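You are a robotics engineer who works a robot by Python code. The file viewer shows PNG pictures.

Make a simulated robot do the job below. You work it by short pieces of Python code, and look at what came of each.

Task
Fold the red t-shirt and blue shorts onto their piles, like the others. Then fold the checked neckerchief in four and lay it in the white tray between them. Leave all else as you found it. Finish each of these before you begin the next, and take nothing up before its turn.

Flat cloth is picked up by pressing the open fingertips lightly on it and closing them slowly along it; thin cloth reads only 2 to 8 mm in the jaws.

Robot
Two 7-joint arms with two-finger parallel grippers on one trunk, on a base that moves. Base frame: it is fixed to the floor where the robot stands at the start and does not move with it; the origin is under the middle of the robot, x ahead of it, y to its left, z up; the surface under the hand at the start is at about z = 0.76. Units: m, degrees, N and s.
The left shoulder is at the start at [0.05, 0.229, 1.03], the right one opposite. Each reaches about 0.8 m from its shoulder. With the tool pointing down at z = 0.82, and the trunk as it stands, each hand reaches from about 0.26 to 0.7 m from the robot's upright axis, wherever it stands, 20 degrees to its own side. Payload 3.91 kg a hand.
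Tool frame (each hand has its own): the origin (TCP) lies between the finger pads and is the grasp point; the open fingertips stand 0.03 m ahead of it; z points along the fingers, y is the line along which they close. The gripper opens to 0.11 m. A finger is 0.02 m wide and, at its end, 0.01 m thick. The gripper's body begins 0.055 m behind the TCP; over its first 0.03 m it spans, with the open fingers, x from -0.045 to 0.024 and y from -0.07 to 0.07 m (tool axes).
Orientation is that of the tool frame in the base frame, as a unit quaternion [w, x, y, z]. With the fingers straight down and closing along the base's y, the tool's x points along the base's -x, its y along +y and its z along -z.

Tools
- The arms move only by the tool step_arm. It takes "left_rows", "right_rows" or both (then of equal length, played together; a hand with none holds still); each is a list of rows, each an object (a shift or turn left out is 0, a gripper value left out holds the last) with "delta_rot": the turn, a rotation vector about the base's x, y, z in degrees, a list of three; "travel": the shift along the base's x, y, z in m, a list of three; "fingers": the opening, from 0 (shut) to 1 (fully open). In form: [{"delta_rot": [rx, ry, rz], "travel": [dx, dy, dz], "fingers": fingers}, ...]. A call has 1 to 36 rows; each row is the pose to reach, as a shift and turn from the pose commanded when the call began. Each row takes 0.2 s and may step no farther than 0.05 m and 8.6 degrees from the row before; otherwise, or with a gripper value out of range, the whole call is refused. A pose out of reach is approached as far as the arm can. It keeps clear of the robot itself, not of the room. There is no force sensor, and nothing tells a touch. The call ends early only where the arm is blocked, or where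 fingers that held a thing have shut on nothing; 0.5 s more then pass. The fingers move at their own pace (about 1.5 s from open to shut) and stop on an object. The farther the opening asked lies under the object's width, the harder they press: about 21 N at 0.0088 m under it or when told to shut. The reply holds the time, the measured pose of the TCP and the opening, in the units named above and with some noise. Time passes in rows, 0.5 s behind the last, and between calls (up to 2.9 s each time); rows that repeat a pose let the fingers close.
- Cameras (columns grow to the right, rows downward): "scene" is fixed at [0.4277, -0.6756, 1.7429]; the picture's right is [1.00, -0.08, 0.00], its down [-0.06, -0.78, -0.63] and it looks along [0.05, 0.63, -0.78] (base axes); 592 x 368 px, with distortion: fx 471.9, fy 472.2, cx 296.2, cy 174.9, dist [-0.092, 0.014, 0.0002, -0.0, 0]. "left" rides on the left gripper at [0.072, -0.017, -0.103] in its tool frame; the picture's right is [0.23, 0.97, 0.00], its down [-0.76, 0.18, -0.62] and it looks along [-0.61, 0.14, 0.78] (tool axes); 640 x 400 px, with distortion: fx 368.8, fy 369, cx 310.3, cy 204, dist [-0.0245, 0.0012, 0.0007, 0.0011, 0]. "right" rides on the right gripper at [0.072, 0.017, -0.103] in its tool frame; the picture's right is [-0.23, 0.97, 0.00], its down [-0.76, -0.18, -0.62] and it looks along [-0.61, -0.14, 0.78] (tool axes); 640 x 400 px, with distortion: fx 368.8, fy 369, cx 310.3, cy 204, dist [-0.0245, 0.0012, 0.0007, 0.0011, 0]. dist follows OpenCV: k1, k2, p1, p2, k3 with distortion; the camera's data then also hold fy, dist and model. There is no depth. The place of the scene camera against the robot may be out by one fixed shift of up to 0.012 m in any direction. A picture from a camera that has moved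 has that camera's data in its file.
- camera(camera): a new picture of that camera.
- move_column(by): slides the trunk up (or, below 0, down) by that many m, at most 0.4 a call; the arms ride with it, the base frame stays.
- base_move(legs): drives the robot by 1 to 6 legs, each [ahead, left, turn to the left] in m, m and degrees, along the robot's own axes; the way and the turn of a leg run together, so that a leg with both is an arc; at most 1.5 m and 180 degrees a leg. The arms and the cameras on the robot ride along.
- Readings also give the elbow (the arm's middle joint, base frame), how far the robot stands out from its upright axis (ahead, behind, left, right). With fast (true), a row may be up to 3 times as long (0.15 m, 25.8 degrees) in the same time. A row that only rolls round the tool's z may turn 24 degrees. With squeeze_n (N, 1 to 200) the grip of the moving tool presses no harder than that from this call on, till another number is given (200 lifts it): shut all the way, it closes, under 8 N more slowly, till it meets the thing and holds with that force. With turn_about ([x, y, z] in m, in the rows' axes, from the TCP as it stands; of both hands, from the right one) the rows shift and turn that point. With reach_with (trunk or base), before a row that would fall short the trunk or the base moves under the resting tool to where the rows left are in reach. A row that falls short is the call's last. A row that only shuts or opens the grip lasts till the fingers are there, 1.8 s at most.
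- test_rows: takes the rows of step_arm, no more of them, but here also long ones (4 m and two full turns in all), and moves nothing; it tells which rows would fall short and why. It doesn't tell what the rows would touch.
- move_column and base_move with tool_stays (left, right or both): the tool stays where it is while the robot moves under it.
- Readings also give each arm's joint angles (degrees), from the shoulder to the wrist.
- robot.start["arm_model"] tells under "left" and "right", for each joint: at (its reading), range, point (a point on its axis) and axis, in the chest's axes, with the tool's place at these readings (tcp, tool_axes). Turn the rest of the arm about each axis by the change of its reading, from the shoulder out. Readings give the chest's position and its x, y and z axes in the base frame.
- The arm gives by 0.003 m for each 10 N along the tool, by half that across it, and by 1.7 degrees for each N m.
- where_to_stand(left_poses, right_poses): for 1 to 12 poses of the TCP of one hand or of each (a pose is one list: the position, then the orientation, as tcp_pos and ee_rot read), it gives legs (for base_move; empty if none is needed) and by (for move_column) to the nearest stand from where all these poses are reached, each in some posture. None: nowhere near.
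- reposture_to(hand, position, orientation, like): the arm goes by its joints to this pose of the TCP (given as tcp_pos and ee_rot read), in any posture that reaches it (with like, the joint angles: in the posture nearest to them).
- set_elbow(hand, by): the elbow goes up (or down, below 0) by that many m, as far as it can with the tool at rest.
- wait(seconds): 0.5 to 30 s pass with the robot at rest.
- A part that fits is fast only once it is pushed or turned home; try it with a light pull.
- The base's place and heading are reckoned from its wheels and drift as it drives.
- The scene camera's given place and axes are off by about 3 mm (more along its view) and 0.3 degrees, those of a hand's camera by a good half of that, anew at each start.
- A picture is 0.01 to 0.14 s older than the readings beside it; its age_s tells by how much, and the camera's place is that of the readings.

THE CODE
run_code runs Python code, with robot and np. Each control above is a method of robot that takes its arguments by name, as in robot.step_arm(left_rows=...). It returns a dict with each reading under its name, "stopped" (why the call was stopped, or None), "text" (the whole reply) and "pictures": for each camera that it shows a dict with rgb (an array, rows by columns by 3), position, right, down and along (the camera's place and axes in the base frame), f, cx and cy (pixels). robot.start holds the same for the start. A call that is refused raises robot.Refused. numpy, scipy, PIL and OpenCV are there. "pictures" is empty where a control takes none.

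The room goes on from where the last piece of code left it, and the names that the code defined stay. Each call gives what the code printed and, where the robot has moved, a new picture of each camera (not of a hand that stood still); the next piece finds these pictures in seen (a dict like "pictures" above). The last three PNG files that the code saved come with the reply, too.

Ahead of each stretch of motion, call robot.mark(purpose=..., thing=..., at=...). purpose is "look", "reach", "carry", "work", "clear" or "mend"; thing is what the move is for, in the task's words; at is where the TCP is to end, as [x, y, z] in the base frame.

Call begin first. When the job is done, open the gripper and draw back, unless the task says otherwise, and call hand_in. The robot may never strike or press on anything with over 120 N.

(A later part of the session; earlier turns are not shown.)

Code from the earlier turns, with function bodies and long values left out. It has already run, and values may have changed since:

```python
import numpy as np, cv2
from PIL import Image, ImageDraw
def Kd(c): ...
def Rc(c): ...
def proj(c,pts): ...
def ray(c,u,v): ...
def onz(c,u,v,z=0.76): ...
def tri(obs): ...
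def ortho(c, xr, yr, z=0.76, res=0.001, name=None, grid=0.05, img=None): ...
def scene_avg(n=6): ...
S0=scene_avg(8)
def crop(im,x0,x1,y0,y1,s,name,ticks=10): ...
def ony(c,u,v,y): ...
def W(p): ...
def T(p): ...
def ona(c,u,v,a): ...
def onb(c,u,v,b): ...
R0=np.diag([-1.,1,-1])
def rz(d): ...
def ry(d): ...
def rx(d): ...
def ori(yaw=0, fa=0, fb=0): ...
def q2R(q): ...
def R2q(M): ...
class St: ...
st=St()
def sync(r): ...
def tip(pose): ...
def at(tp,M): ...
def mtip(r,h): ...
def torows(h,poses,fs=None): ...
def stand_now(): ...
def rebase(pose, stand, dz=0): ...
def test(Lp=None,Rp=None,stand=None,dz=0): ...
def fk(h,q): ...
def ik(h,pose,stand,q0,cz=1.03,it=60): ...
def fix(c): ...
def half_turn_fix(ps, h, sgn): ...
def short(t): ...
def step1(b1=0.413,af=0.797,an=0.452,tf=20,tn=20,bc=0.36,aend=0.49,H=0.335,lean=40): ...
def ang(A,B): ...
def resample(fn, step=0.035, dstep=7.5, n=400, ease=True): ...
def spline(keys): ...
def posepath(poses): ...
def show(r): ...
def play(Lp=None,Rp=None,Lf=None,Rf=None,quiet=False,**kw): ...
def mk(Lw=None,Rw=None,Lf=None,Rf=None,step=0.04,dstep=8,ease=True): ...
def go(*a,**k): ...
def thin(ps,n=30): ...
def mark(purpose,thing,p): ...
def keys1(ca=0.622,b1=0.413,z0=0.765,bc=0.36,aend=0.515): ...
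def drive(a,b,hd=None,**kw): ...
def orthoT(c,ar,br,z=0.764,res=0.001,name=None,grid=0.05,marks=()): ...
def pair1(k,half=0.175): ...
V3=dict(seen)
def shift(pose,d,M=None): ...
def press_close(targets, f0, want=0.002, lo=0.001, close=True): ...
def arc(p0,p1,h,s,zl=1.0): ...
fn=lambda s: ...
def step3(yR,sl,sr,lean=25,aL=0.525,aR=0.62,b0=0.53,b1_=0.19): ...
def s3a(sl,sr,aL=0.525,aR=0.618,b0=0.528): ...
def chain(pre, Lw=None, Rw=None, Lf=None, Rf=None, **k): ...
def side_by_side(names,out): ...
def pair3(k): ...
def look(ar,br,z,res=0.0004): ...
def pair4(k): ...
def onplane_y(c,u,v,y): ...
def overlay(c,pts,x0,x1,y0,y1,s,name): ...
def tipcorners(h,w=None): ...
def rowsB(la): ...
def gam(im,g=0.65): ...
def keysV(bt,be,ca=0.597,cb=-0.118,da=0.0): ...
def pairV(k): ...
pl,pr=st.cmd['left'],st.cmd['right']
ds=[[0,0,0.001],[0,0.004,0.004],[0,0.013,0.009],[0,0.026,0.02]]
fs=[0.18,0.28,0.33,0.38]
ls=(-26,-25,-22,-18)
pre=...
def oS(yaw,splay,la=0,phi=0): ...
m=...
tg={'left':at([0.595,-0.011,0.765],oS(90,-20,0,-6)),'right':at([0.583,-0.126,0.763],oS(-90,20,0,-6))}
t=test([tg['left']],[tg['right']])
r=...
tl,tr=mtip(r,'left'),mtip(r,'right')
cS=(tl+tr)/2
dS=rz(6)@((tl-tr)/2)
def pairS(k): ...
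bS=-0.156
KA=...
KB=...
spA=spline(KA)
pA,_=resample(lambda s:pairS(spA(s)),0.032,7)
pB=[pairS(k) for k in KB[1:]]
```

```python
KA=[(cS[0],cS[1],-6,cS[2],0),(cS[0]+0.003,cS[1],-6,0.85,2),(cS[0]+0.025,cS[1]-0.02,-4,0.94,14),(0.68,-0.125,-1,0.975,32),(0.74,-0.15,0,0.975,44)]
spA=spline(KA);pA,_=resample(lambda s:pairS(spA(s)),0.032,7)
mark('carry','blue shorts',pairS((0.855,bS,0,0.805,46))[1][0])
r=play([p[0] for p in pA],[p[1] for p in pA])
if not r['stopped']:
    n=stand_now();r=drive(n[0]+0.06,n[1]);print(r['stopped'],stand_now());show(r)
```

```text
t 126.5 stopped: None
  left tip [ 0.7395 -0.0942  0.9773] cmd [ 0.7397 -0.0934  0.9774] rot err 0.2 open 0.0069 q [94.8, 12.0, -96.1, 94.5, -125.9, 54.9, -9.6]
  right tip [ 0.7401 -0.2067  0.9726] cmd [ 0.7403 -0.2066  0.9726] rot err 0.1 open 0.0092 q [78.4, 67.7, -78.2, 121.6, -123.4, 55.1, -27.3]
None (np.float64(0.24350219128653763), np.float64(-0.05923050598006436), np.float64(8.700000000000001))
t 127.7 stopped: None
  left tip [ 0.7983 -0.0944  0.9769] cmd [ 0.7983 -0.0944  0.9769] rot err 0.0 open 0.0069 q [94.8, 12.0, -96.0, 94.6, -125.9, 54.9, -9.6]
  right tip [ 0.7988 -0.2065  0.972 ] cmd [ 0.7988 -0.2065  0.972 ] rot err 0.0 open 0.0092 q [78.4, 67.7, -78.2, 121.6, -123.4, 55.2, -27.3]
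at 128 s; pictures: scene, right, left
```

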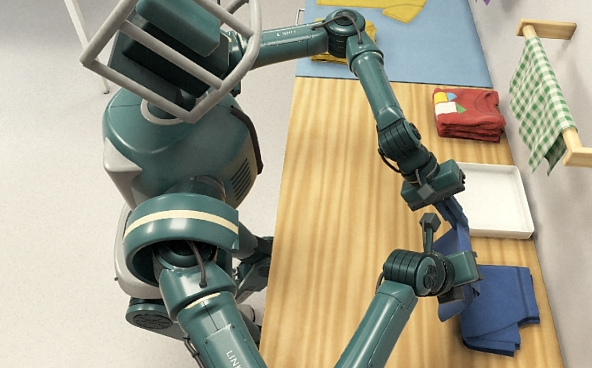

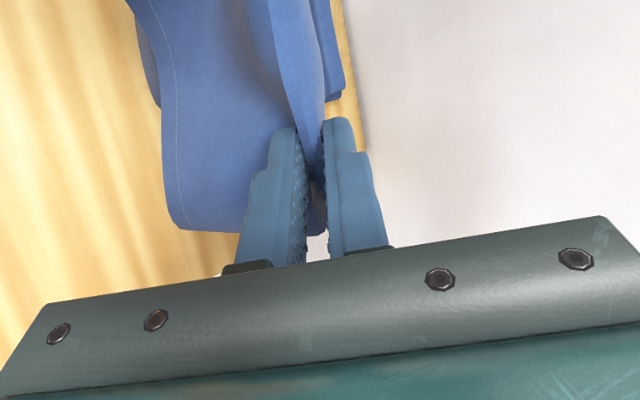

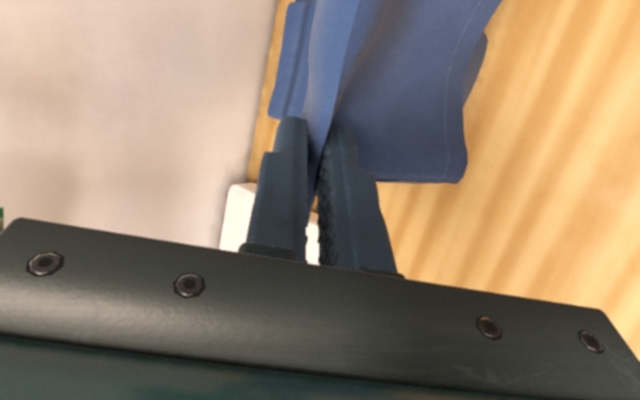

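```python
VL=robot.camera(camera='left')['pictures']['left'];VR=robot.camera(camera='right')['pictures']['right'];S=fix(scene_avg(4))
overlay(S,tipcorners('right')+tipcorners('left'),400,550,190,368,7,'c0.png')
Image.fromarray(np.hstack([VL['rgb'],VR['rgb']])).resize((1920,600),Image.BICUBIC).save('c1.png')
print('pile waist left corner',tri([(VL,269,116),(S,528.3,267.3)]),T(tri([(VL,269,116),(S,528.3,267.3)])[0]).round(3))
print('pile waist right corner',T(tri([(VR,345,87),(S,538.5,316.5)])[0]).round(3),tri([(VR,345,87),(S,538.5,316.5)])[1])
```

```text
pile waist left corner (array([ 0.98494202, -0.23421509,  0.78481667]), [0.0024155286667152747, 0.0024155286667154404]) [ 1.01  -0.074  0.785]
pile waist right corner [ 1.005 -0.195  0.785] [0.0003887511616244015, 0.00038875116162475243]
at 131 s; pictures: c0.png, c1.png
```

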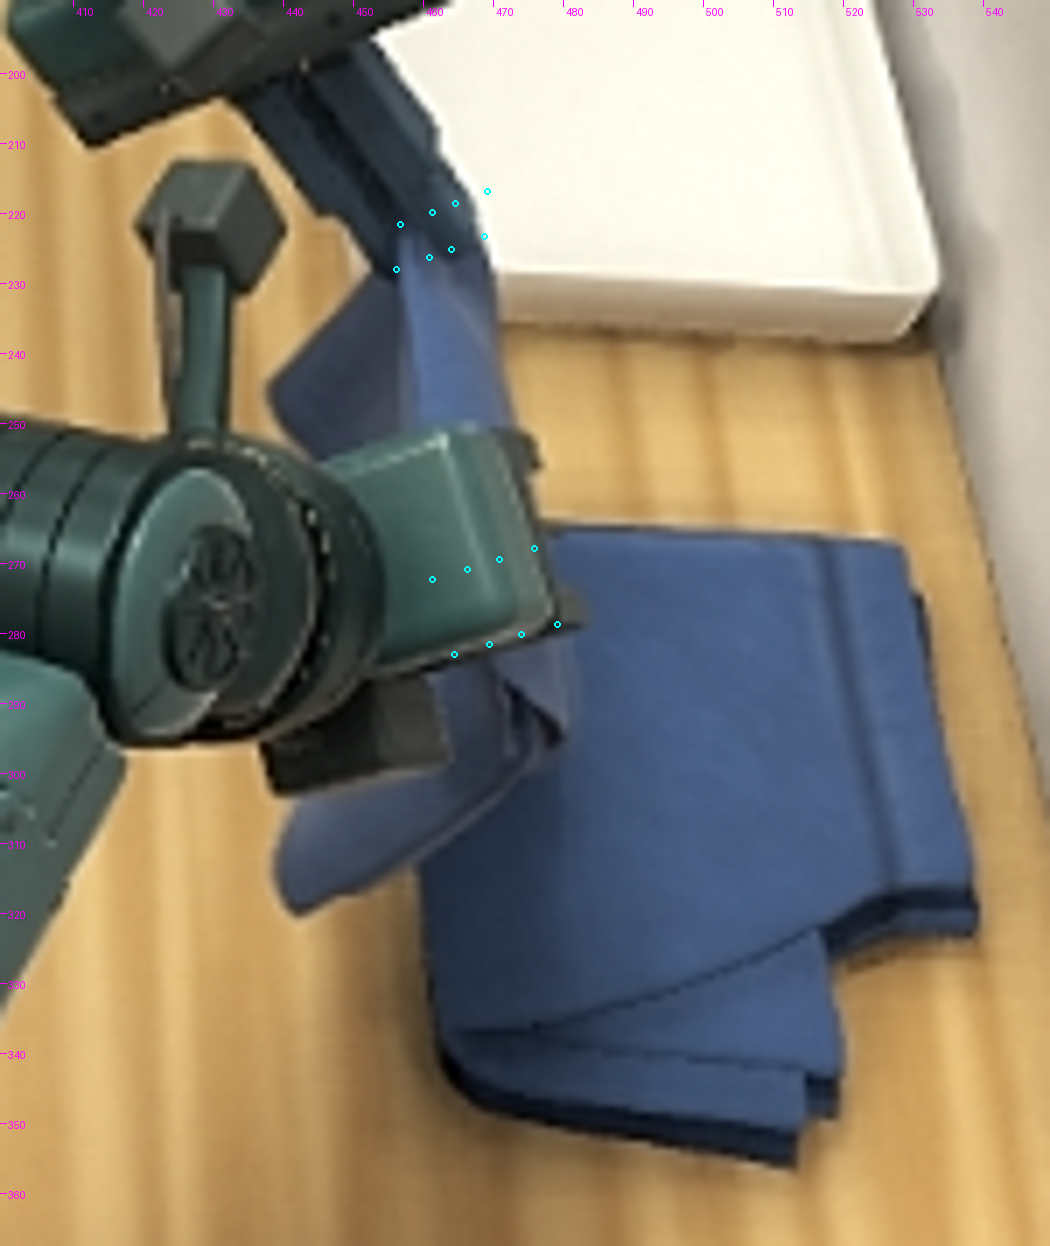

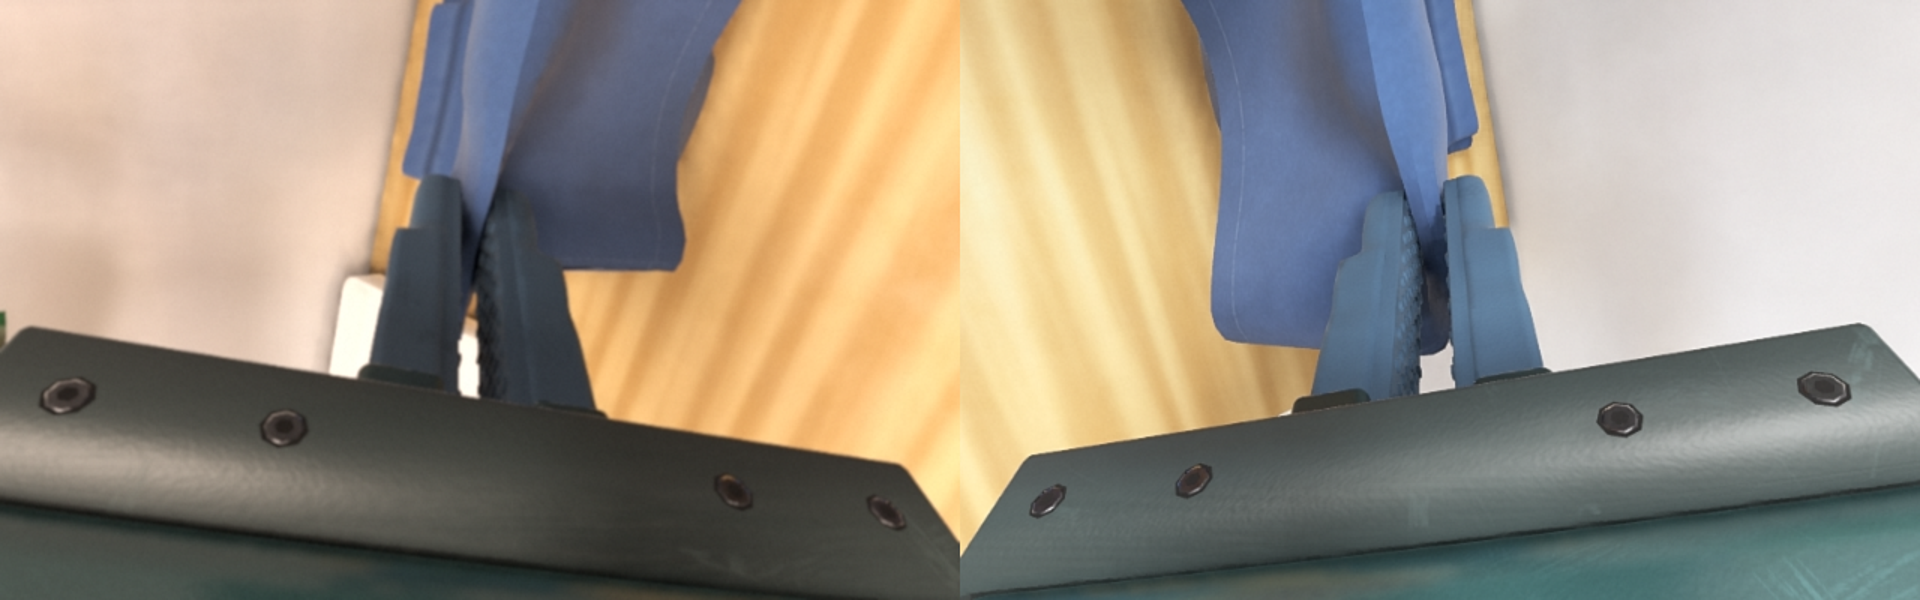

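```python
print('hem L',T(tri([(VL,451,180),(S,437.5,245.5)])[0]).round(3),'hem R',T(tri([(VR,177,226),(S,442,320)])[0]).round(3),'R curl',T(tri([(VR,168,205),(S,438.5,312)])[0]).round(3))
tl,tr=mtip(st.last,'left'),mtip(st.last,'right');c=(tl+tr)/2;bS=-0.153
for la in (72,66,60):
    KB=[(c[0],c[1],0,c[2],44),(0.90,bS,0,0.972,(44+la)/2+4),(1.012,bS,0,0.955,la)]
    spB=spline(KB);pB,_=resample(lambda s:pairS(spB(s)),0.028,6)
    rest=[pairS(k) for k in [(1.016,bS,0,0.94,la),(0.99,bS,0,0.90,la),(0.975,bS,0,0.882,la),(0.925,bS,0,0.868,la-4),(0.89,bS,0,0.845,la-12),(0.855,bS,0,0.805,46)]]
    t=test([p[0] for p in pB+rest],[p[1] for p in pB+rest]);print(la,short(t))
    if t.startswith('every'):break
if t.startswith('every'):
    r=play([p[0] for p in pB],[p[1] for p in pB])
```

```text
hem L [ 0.775 -0.079  0.859] hem R [ 0.768 -0.249  0.862] R curl [ 0.765 -0.233  0.864]
72 left hand would fall short: row 11, 12, 13, 14 (row 11: joint 5 at its end ; short by 0.023 m and 0.0 degrees
66 OK
t 136.5 stopped: None
  left tip [ 1.011  -0.096   0.9572] cmd [ 1.0117 -0.0964  0.9574] rot err 0.3 open 0.0067 q [83.2, -15.8, -101.6, 23.1, -116.2, 15.2, -46.4]
  right tip [ 1.013  -0.2093  0.9526] cmd [ 1.0123 -0.2096  0.9526] rot err 0.3 open 0.0087 q [73.7, 45.1, -80.7, 74.5, -140.7, 22.7, -37.2]
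at 137 s; pictures: scene, right, left
```

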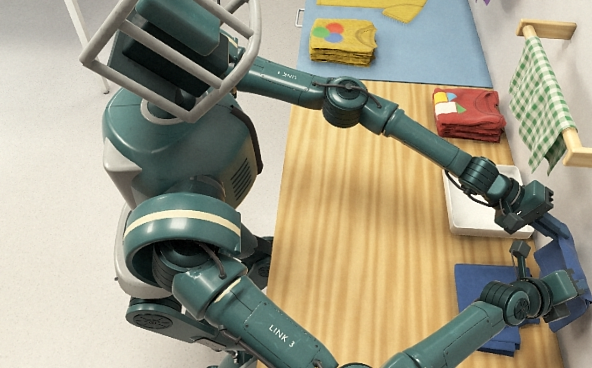

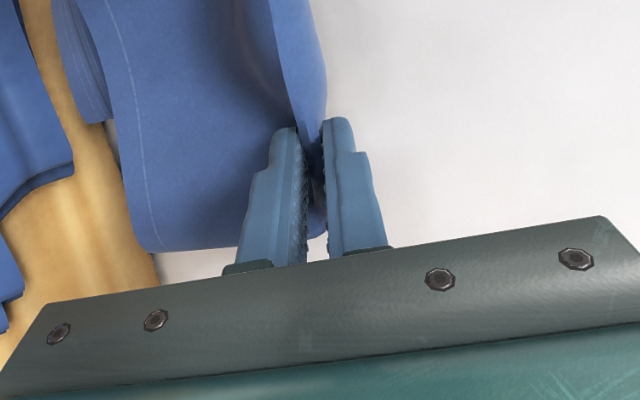

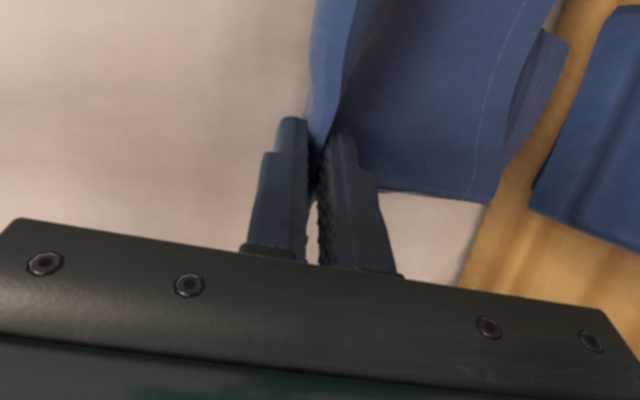

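```python
VL=robot.camera(camera='left')['pictures']['left'];VR=robot.camera(camera='right')['pictures']['right'];S=fix(scene_avg(4))
crop(gam(VL['rgb']),440,640,0,260,4,'/tmp/a.png',20);crop(gam(VR['rgb']),0,200,0,260,4,'/tmp/b.png',20);side_by_side(['/tmp/a.png','/tmp/b.png'],'c1.png')
overlay(S,tipcorners('right')+tipcorners('left'),480,592,190,368,7,'c0.png')
for o in ([(VL,568,42),(VR,88,122)],[(VR,147,252),(S,556,331)]):
    p,e=tri(o);print(T(p).round(3),np.round(e,4))
print(onb(VL,487,204,-0.08).round(3),onb(VR,147,252,-0.252).round(3))
```

```text
[ 1.027 -0.178  0.78 ] [0.001 0.001]
[ 0.998 -0.254  0.848] [0.0044 0.0044]
[ 0.989 -0.08   0.861] [ 0.991 -0.252  0.851]
at 138 s; pictures: b.png, c1.png, c0.png
```

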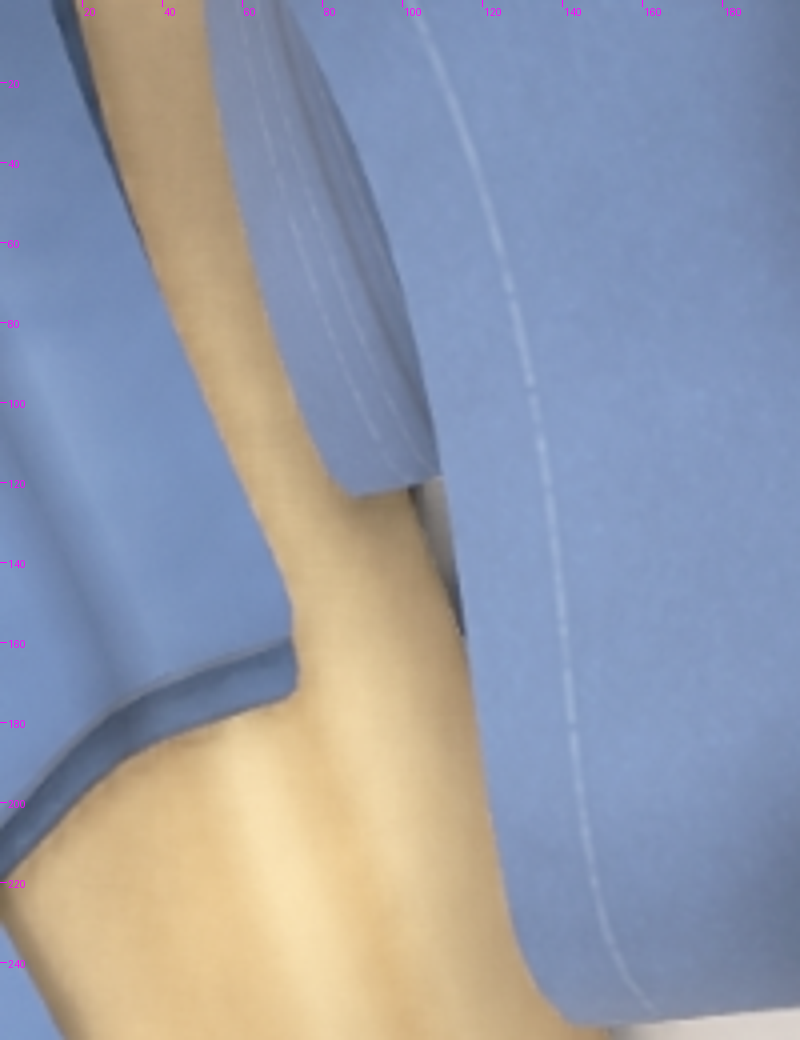

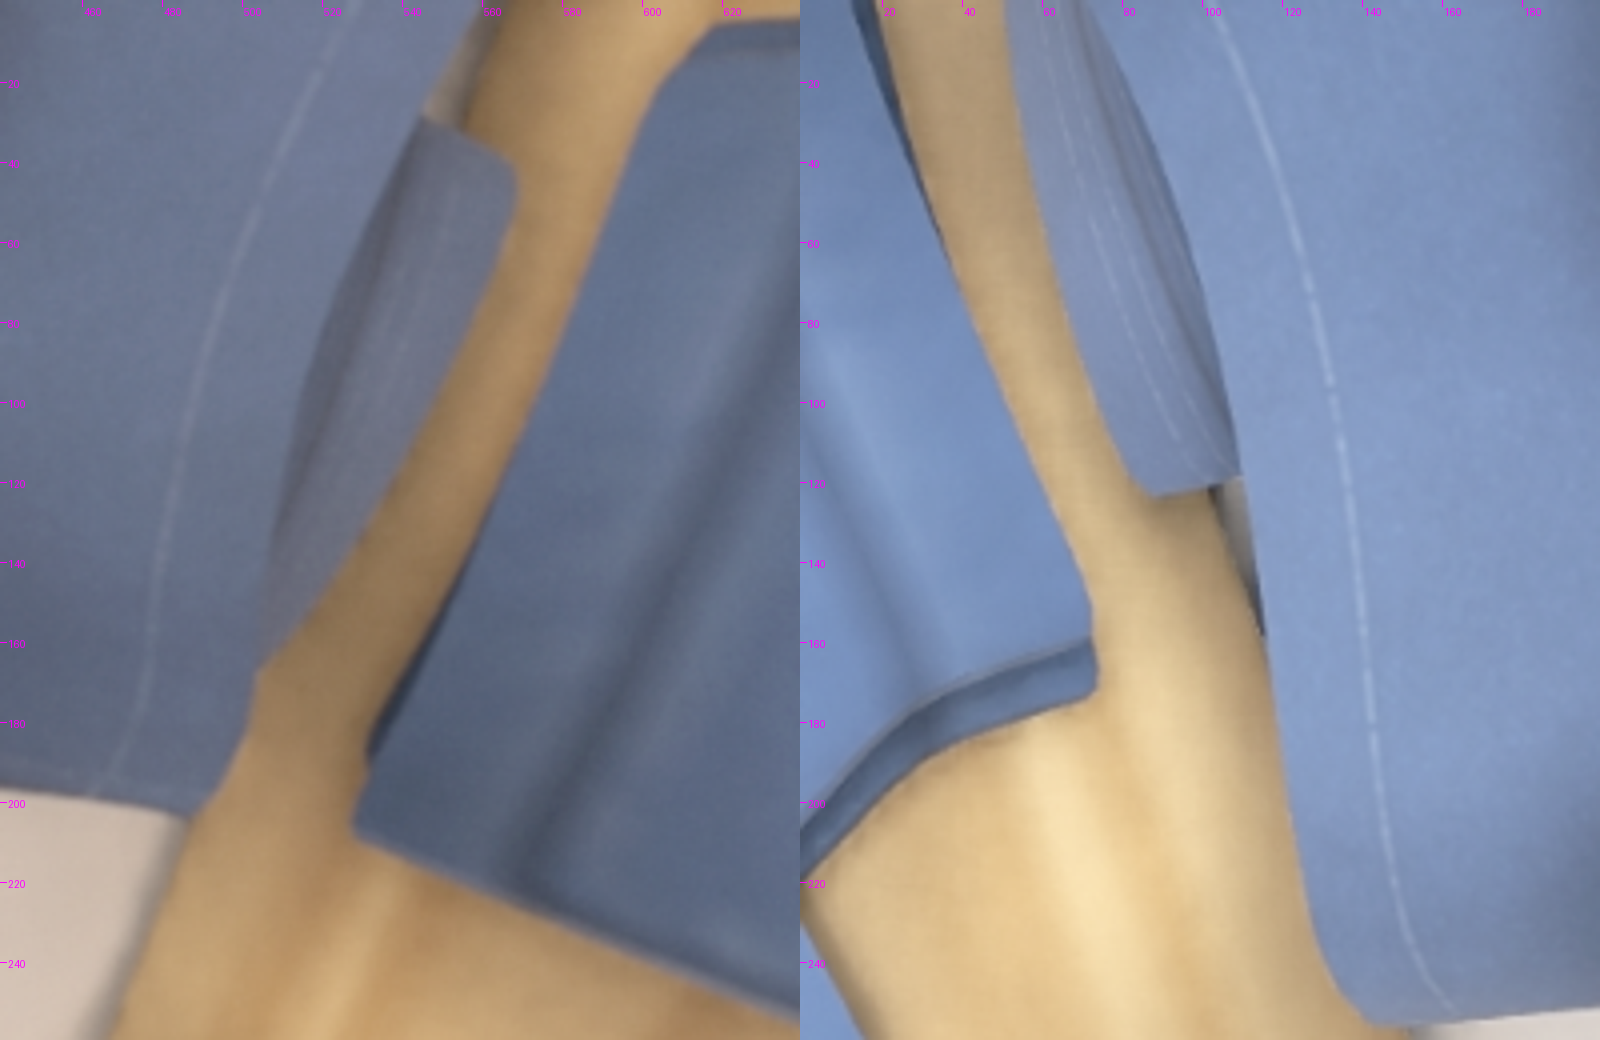

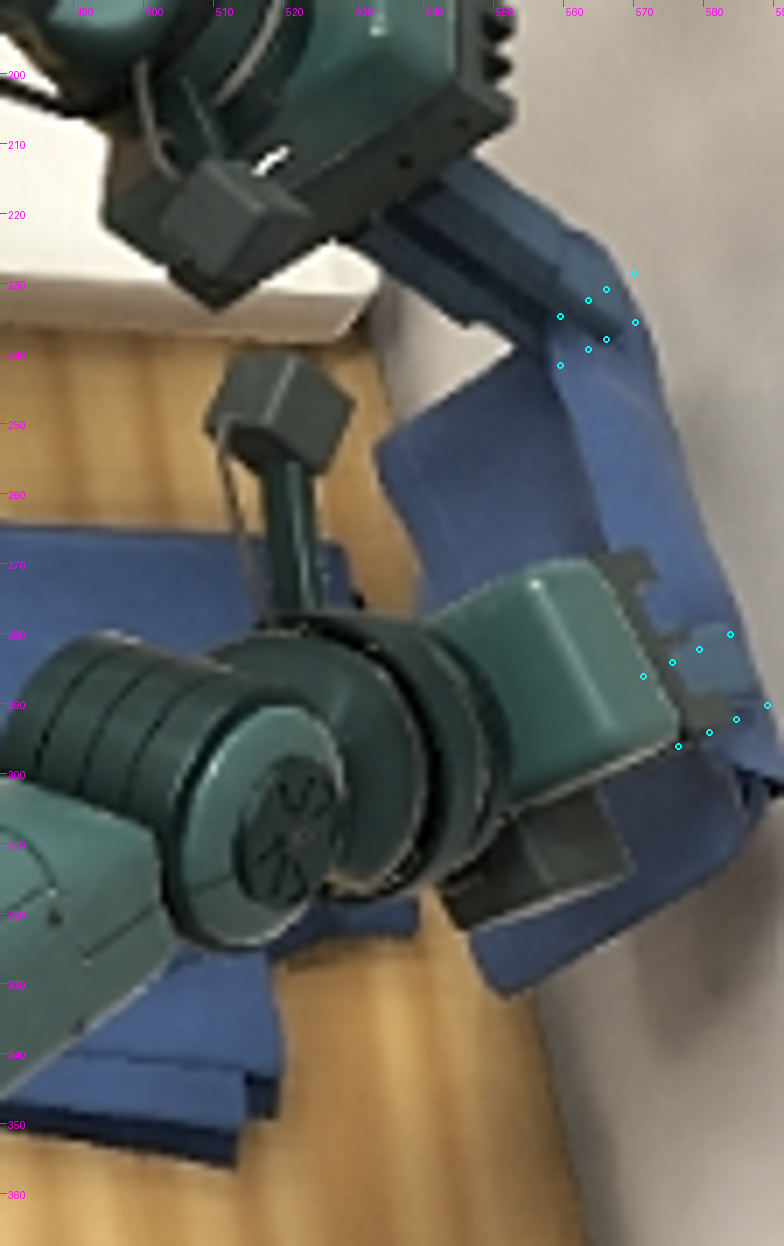

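```python
KB=[(1.012,bS,0,0.955,66),(1.006,bS,0,0.935,66),(0.997,bS,0,0.912,66),(0.986,bS,0,0.889,66),(0.965,bS,0,0.878,65),(0.94,bS,0,0.872,63),(0.918,bS,0,0.865,60)]
spB=spline(KB);pB,_=resample(lambda s:pairS(spB(s)),0.018,6)
t=test([p[0] for p in pB],[p[1] for p in pB]);print(short(t))
if t.startswith('every'):
    r=play([p[0] for p in pB],[p[1] for p in pB])
    S=fix(scene_avg(4));crop(gam(S['rgb'],0.8),440,570,200,368,7,'c0.png')
```

```text
OK
t 140.1 stopped: None
  left tip [ 0.9168 -0.0964  0.8668] cmd [ 0.9177 -0.0964  0.8674] rot err 0.2 open 0.0067 q [74.8, 1.0, -97.7, 61.8, -159.6, 32.8, -7.5]
  right tip [ 0.918  -0.2096  0.8622] cmd [ 0.9183 -0.2096  0.8626] rot err 0.2 open 0.0087 q [53.5, 52.7, -69.6, 93.5, -157.7, 30.1, -25.3]
at 140 s; pictures: scene, right, left, c0.png
```

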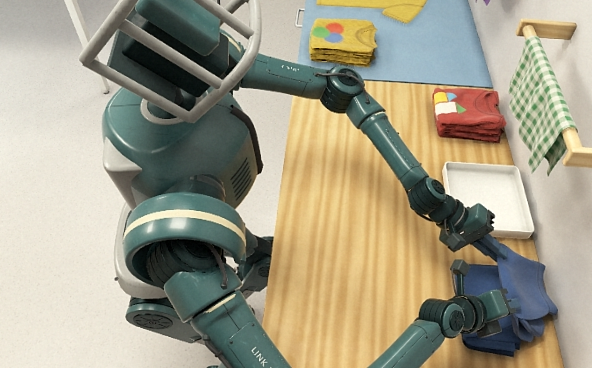

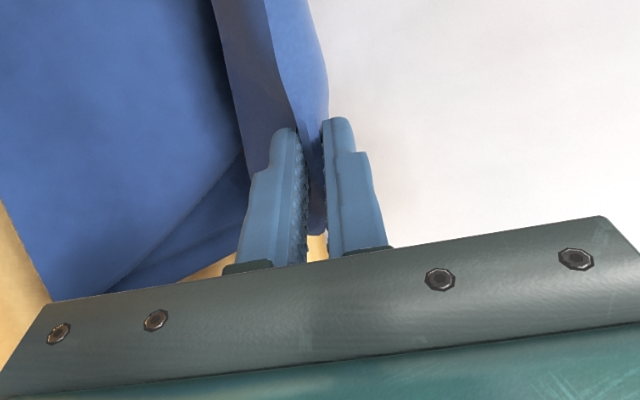

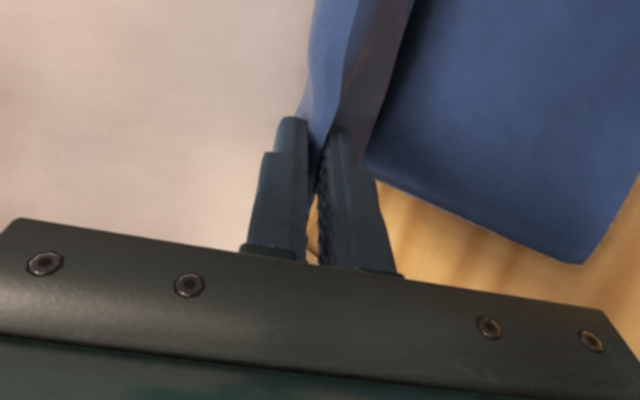

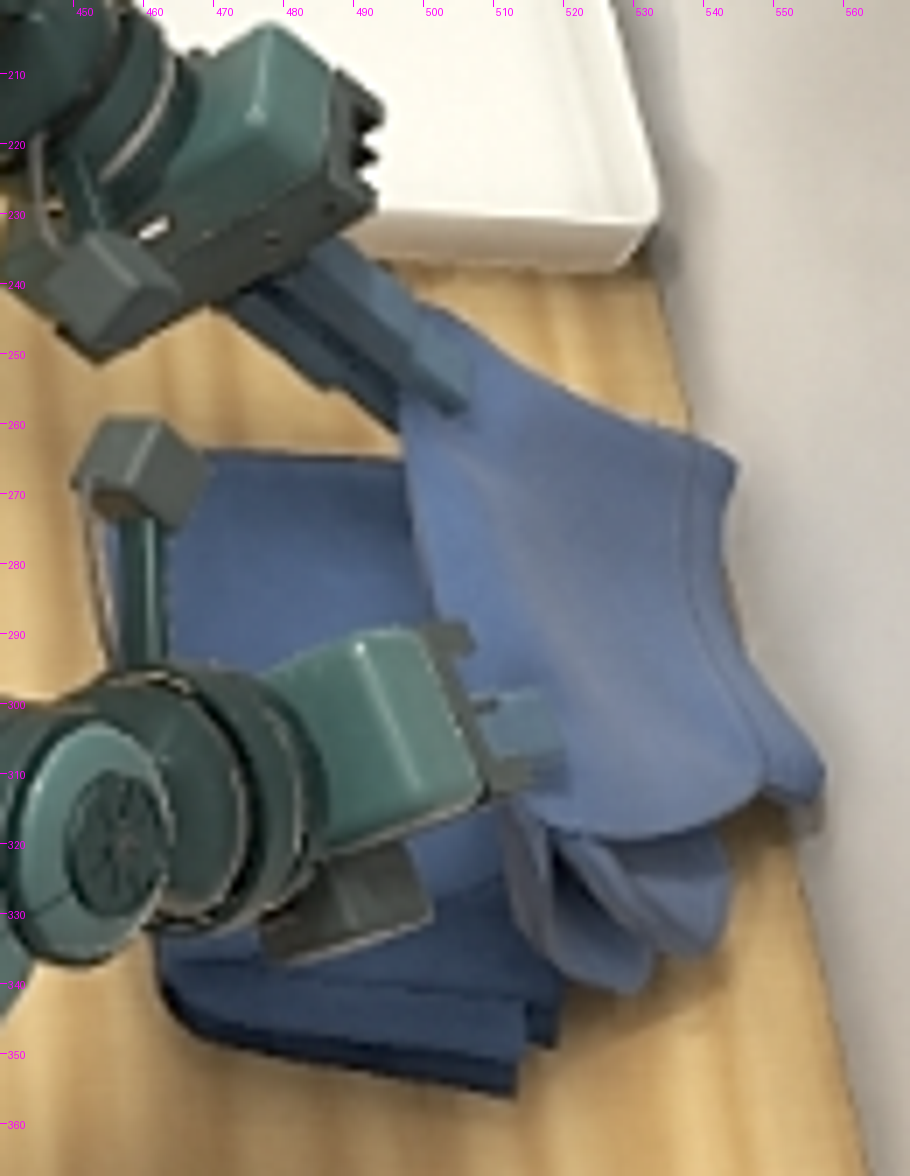

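```python
KB=[(0.918,bS,0,0.865,60),(0.893,bS,0,0.846,56),(0.870,bS,0,0.824,52),(0.851,bS,0,0.806,48)]
spB=spline(KB);pB,_=resample(lambda s:pairS(spB(s)),0.018,6)
t=test([p[0] for p in pB],[p[1] for p in pB]);print(short(t))
if t.startswith('every'):
    r=play([p[0] for p in pB],[p[1] for p in pB])
    S=fix(scene_avg(4));crop(gam(S['rgb'],0.8),430,560,220,368,8,'c0.png')
```

```text
OK
t 142.0 stopped: None
  left tip [ 0.8502 -0.0958  0.8082] cmd [ 0.8507 -0.0964  0.8084] rot err 0.2 open 0.0067 q [73.3, 5.0, -101.0, 72.6, -150.1, 39.0, -7.6]
  right tip [ 0.8509 -0.2095  0.8042] cmd [ 0.8513 -0.2096  0.8036] rot err 0.1 open 0.009 q [49.8, 56.6, -72.3, 101.2, -150.4, 35.7, -25.0]
at 142 s; pictures: scene, right, left, c0.png
```

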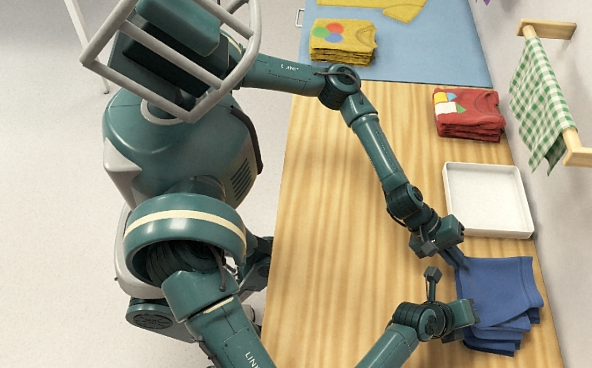

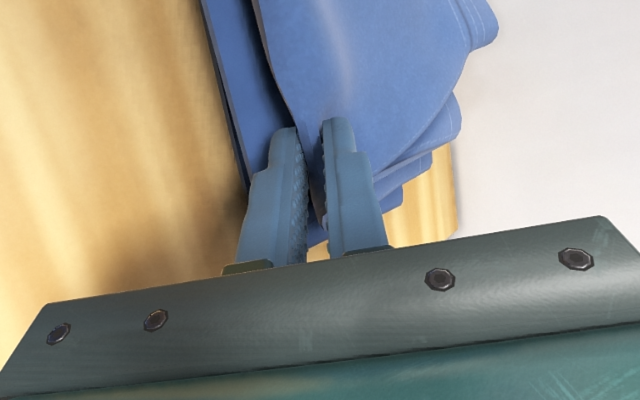

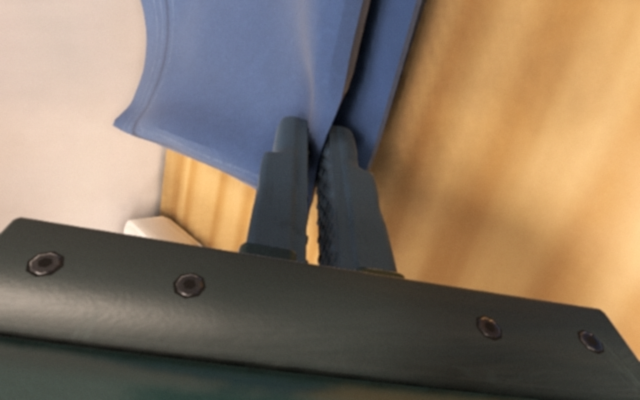

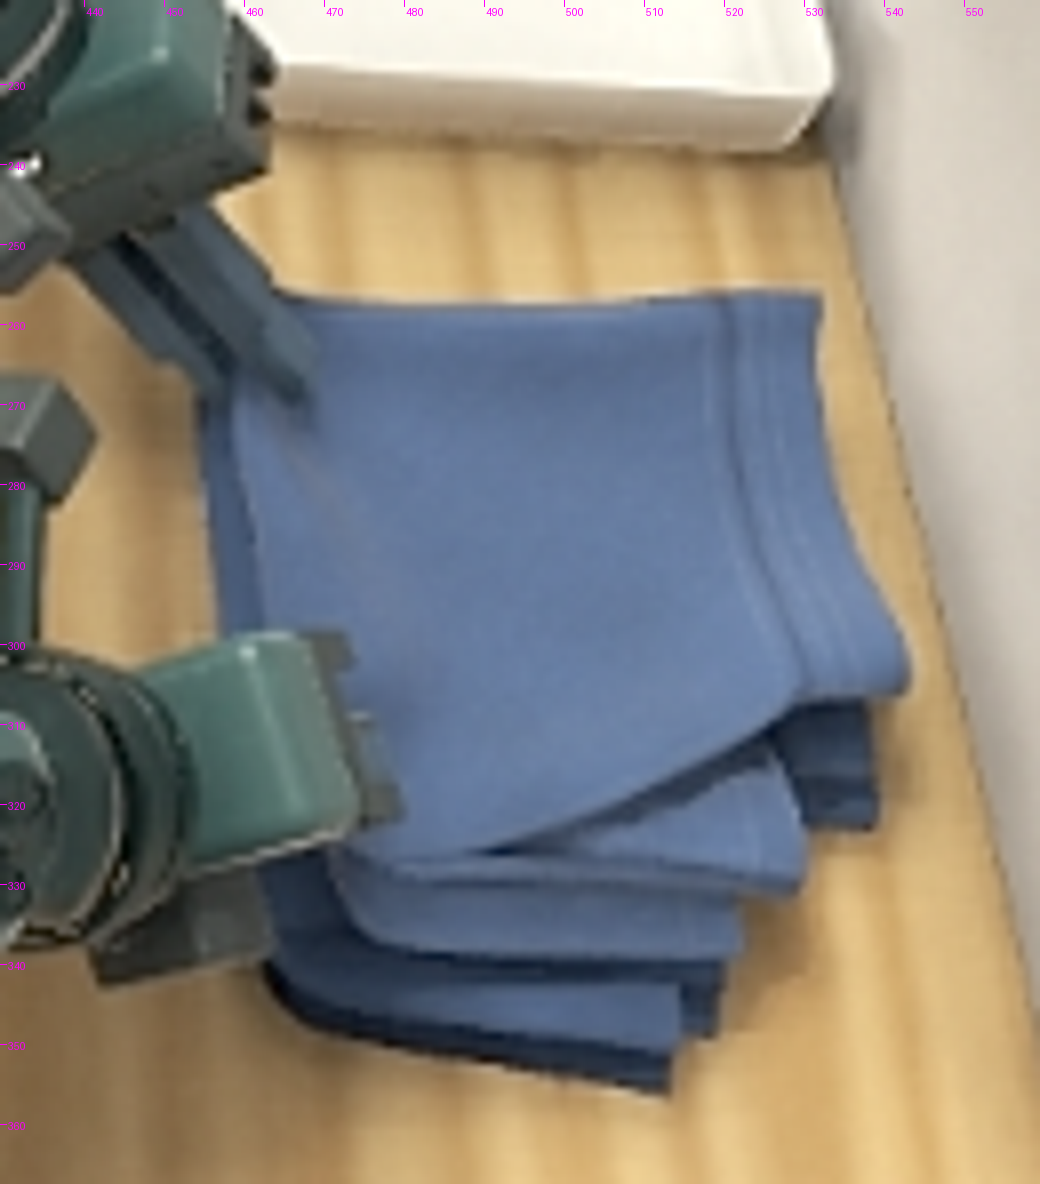

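```python
crop(V3['right']['rgb'],360,640,0,260,4,'c0.png',20)
crop(S['rgb'],495,592,20,190,7,'c1.png')
S0c=fix(S0)
print('front right corner',tri([(V3['right'],391,197),(S0c,531,173)])[1],T(tri([(V3['right'],391,197),(S0c,531,173)])[0]).round(3))
for b in(-0.02,0,0.02):print(b,'front',onb(S0c,531,173,b).round(3),'back',onb(S0c,547.5,175,b).round(3),'top',onb(S0c,569,128,b).round(3))
for b in(0.24,0.26,0.28):print(b,'front left',onb(S0c,509,93,b).round(3),'top',onb(S0c,532,36,b).round(3))
w=T(onz(S0c,510,161,0.76))[0];print(w,ona(S0c,576,23,w).round(3),ona(S0c,569.5,39,w).round(3),onb(S0c,527.5,28.5,ona(S0c,569.5,39,w)[1]).round(3))
```

```text
front right corner [0.000473984396892891, 0.0004739843968929944] [ 0.934 -0.002  1.03 ]
-0.02 front [ 0.922 -0.02   1.051] back [ 0.956 -0.02   1.049] top [ 0.941 -0.02   1.177]
0 front [0.935 0.    1.028] back [0.97  0.    1.026] top [0.956 0.    1.158]
0.02 front [0.949 0.02  1.005] back [0.985 0.02  1.003] top [0.97  0.02  1.139]
0.24 front left [0.94  0.24  1.029] top [0.936 0.24  1.186]
0.26 front left [0.949 0.26  1.013] top [0.946 0.26  1.173]
0.28 front left [0.959 0.28  0.996] top [0.955 0.28  1.16 ]
1.0418784865036768 [1.042 0.29  1.194] [1.042 0.284 1.157] [0.941 0.284 1.175]
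at 142 s; pictures: c0.png, c1.png
```

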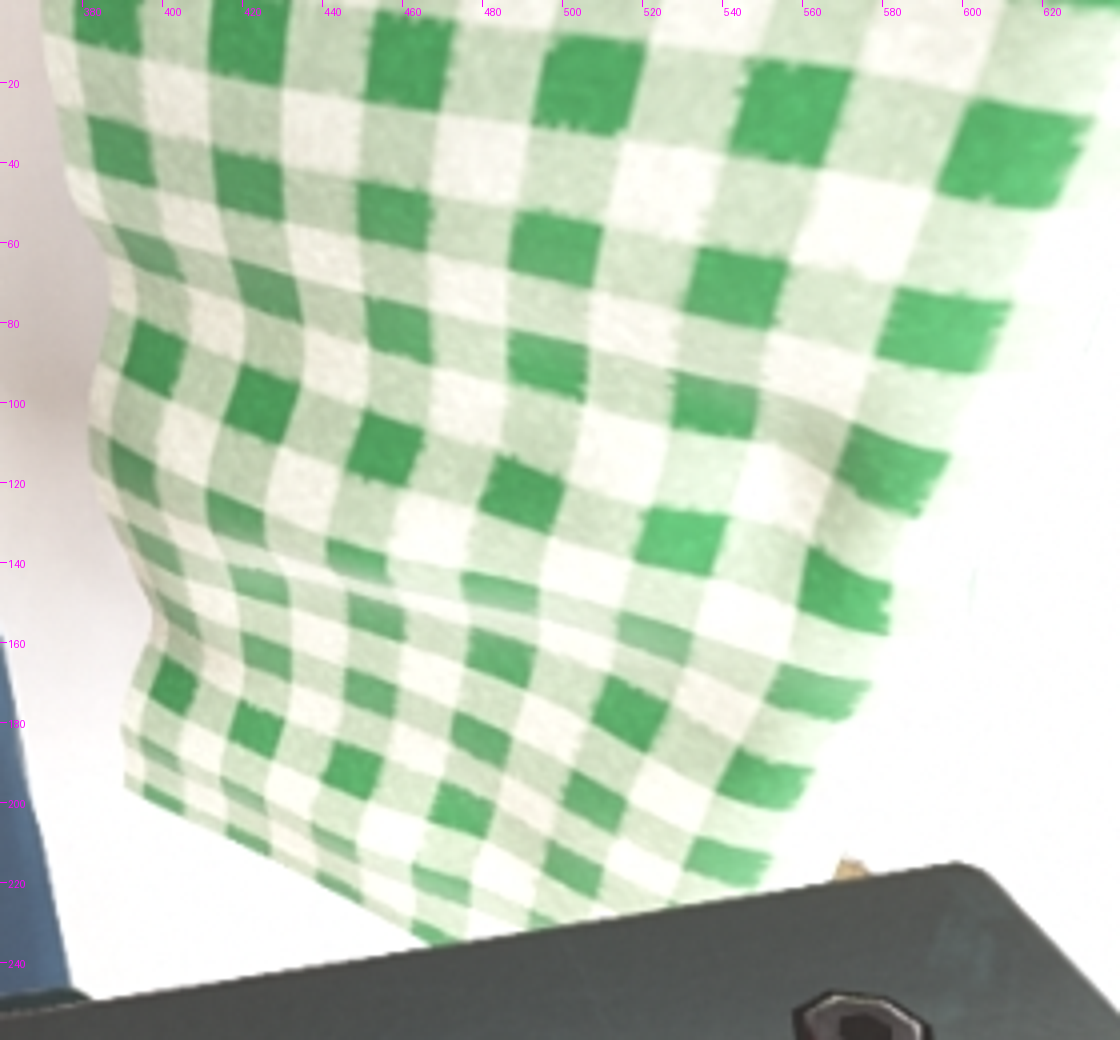

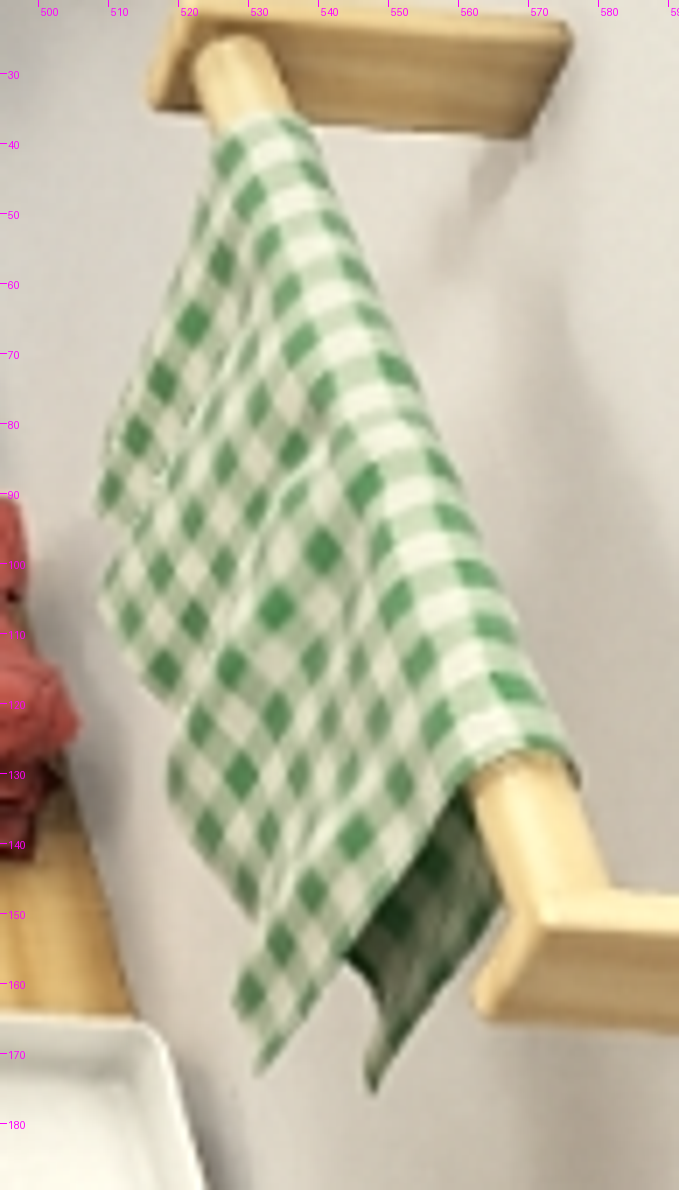

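```python
def oH(psi,down=0,roll=0): return rz(psi)@ry(down)@rx(roll)@ry(-90)@rz(180)@R0    # fingers level along heading psi, camera on top
print(oH(0).round(2))
pl,pr=st.cmd['left'],st.cmd['right']
ds=[[0,0,0.002],[-0.004,0,0.006],[-0.016,0,0.009],[-0.034,0,0.013],[-0.058,0,0.026]];fs=[0.17,0.25,0.30,0.32,0.32];ls=[48,47,45,43,41]
pre=dict(Lp=[shift(pl,d,oS(90,-20,l)) for d,l in zip(ds,ls)],Rp=[shift(pr,d,oS(-90,20,l)) for d,l in zip(ds,ls)],Lf=fs,Rf=fs)
db=0.18
m=chain(pre,[at([0.77,-0.04,0.90],oS(125,-28,45)),at([0.80,0.07,1.0],oH(-42,18,0)@rz(-20)),at([0.845,0.335-db,1.055],oH(-50,5))],[at([0.77,-0.24,0.90],oS(-125,28,45)),at([0.80,-0.28,1.0],oH(42,18)@rz(20)),at([0.845,-0.09-db,1.055],oH(50,5))],0.32,0.32,step=0.045)
t=test(m['Lp'],m['Rp']);print(short(t),len(m['Lp']))
n=stand_now();sd=(0.25,n[1]+db,n[2])
fin=[(rebase(at([0.945,0.235,1.04],oH(-55,5)),sd),rebase(at([0.945,0.015,1.04],oH(55,5)),sd))]
print(short(test(m['Lp']+[fin[0][0]],m['Rp']+[fin[0][1]])))
if t.startswith('every'):
    mark('clear','blue shorts',m['Rp'][-1][0]);r=play(**m)
    S=fix(scene_avg(4));crop(gam(S['rgb'],0.8),430,560,220,368,8,'c0.png')
```

```text
[[ 0. -0.  1.]
 [-0. -1.  0.]
 [ 1. -0. -0.]]
OK 21
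OK
t 146.7 stopped: None
  left tip [0.8447 0.1555 1.0545] cmd [0.845 0.155 1.055] rot err 0.3 open 0.0361 q [55.4, 44.1, -46.1, 85.4, -57.8, 35.7, -55.8]
  right tip [ 0.8448 -0.2698  1.0555] cmd [ 0.845 -0.27   1.055] rot err 0.1 open 0.0361 q [37.4, 75.8, -38.6, 101.6, -29.0, 22.5, -72.5]
at 147 s; pictures: scene, right, left, c0.png
```

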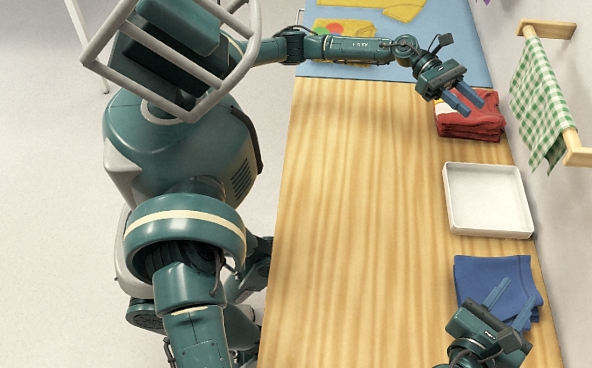

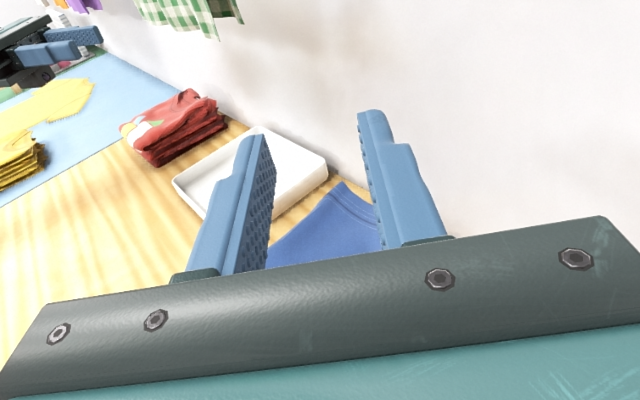

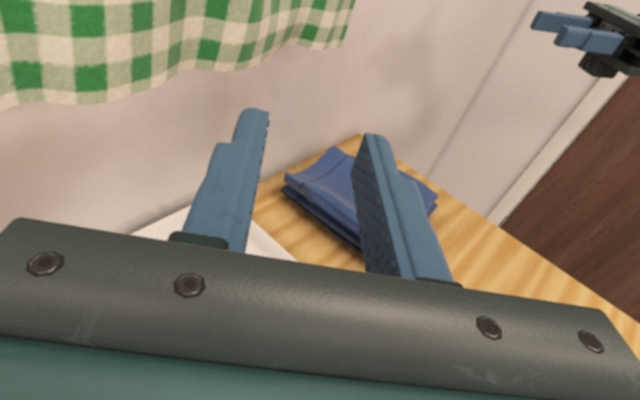

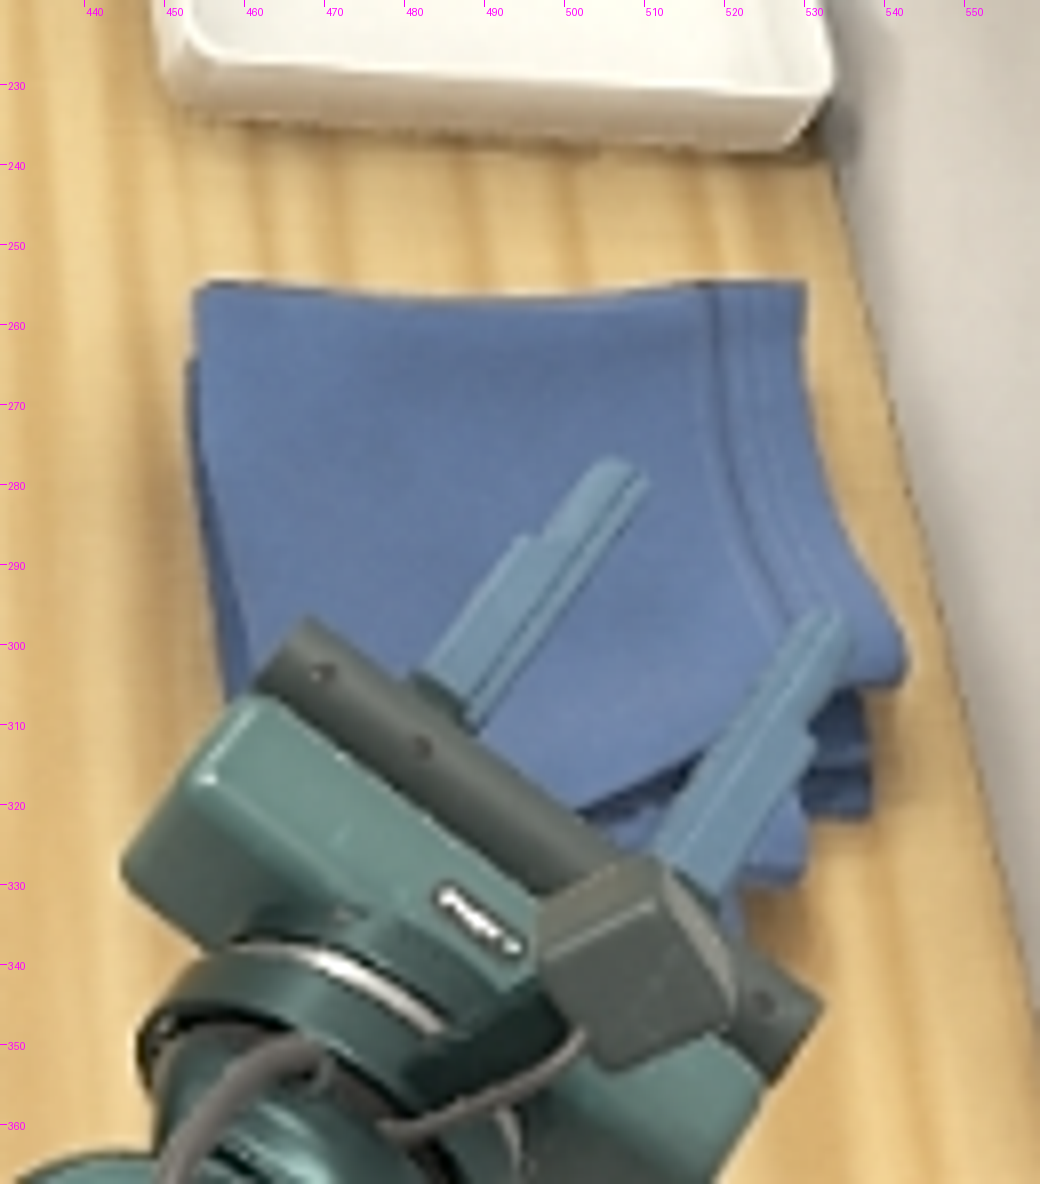

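```python
V11=dict(seen)
mark('reach','checked neckerchief',[0.92,-0.01,1.04])
n=stand_now();r=drive(n[0]+0.005,n[1]+db);print(r['stopped'],stand_now());show(r)
```

```text
None (np.float64(0.24262405128755832), np.float64(0.11881948382656886), np.float64(8.3))
t 149.0 stopped: None
  left tip [0.8492 0.329  1.0549] cmd [0.8492 0.329  1.0549] rot err 0.0 open 0.0361 q [55.4, 44.2, -46.2, 85.5, -58.0, 35.5, -55.6]
  right tip [ 0.8484 -0.0963  1.0551] cmd [ 0.8484 -0.0963  1.0551] rot err 0.0 open 0.0361 q [37.3, 75.8, -38.4, 101.5, -29.1, 22.6, -72.4]
at 149 s; pictures: scene, right, left
```

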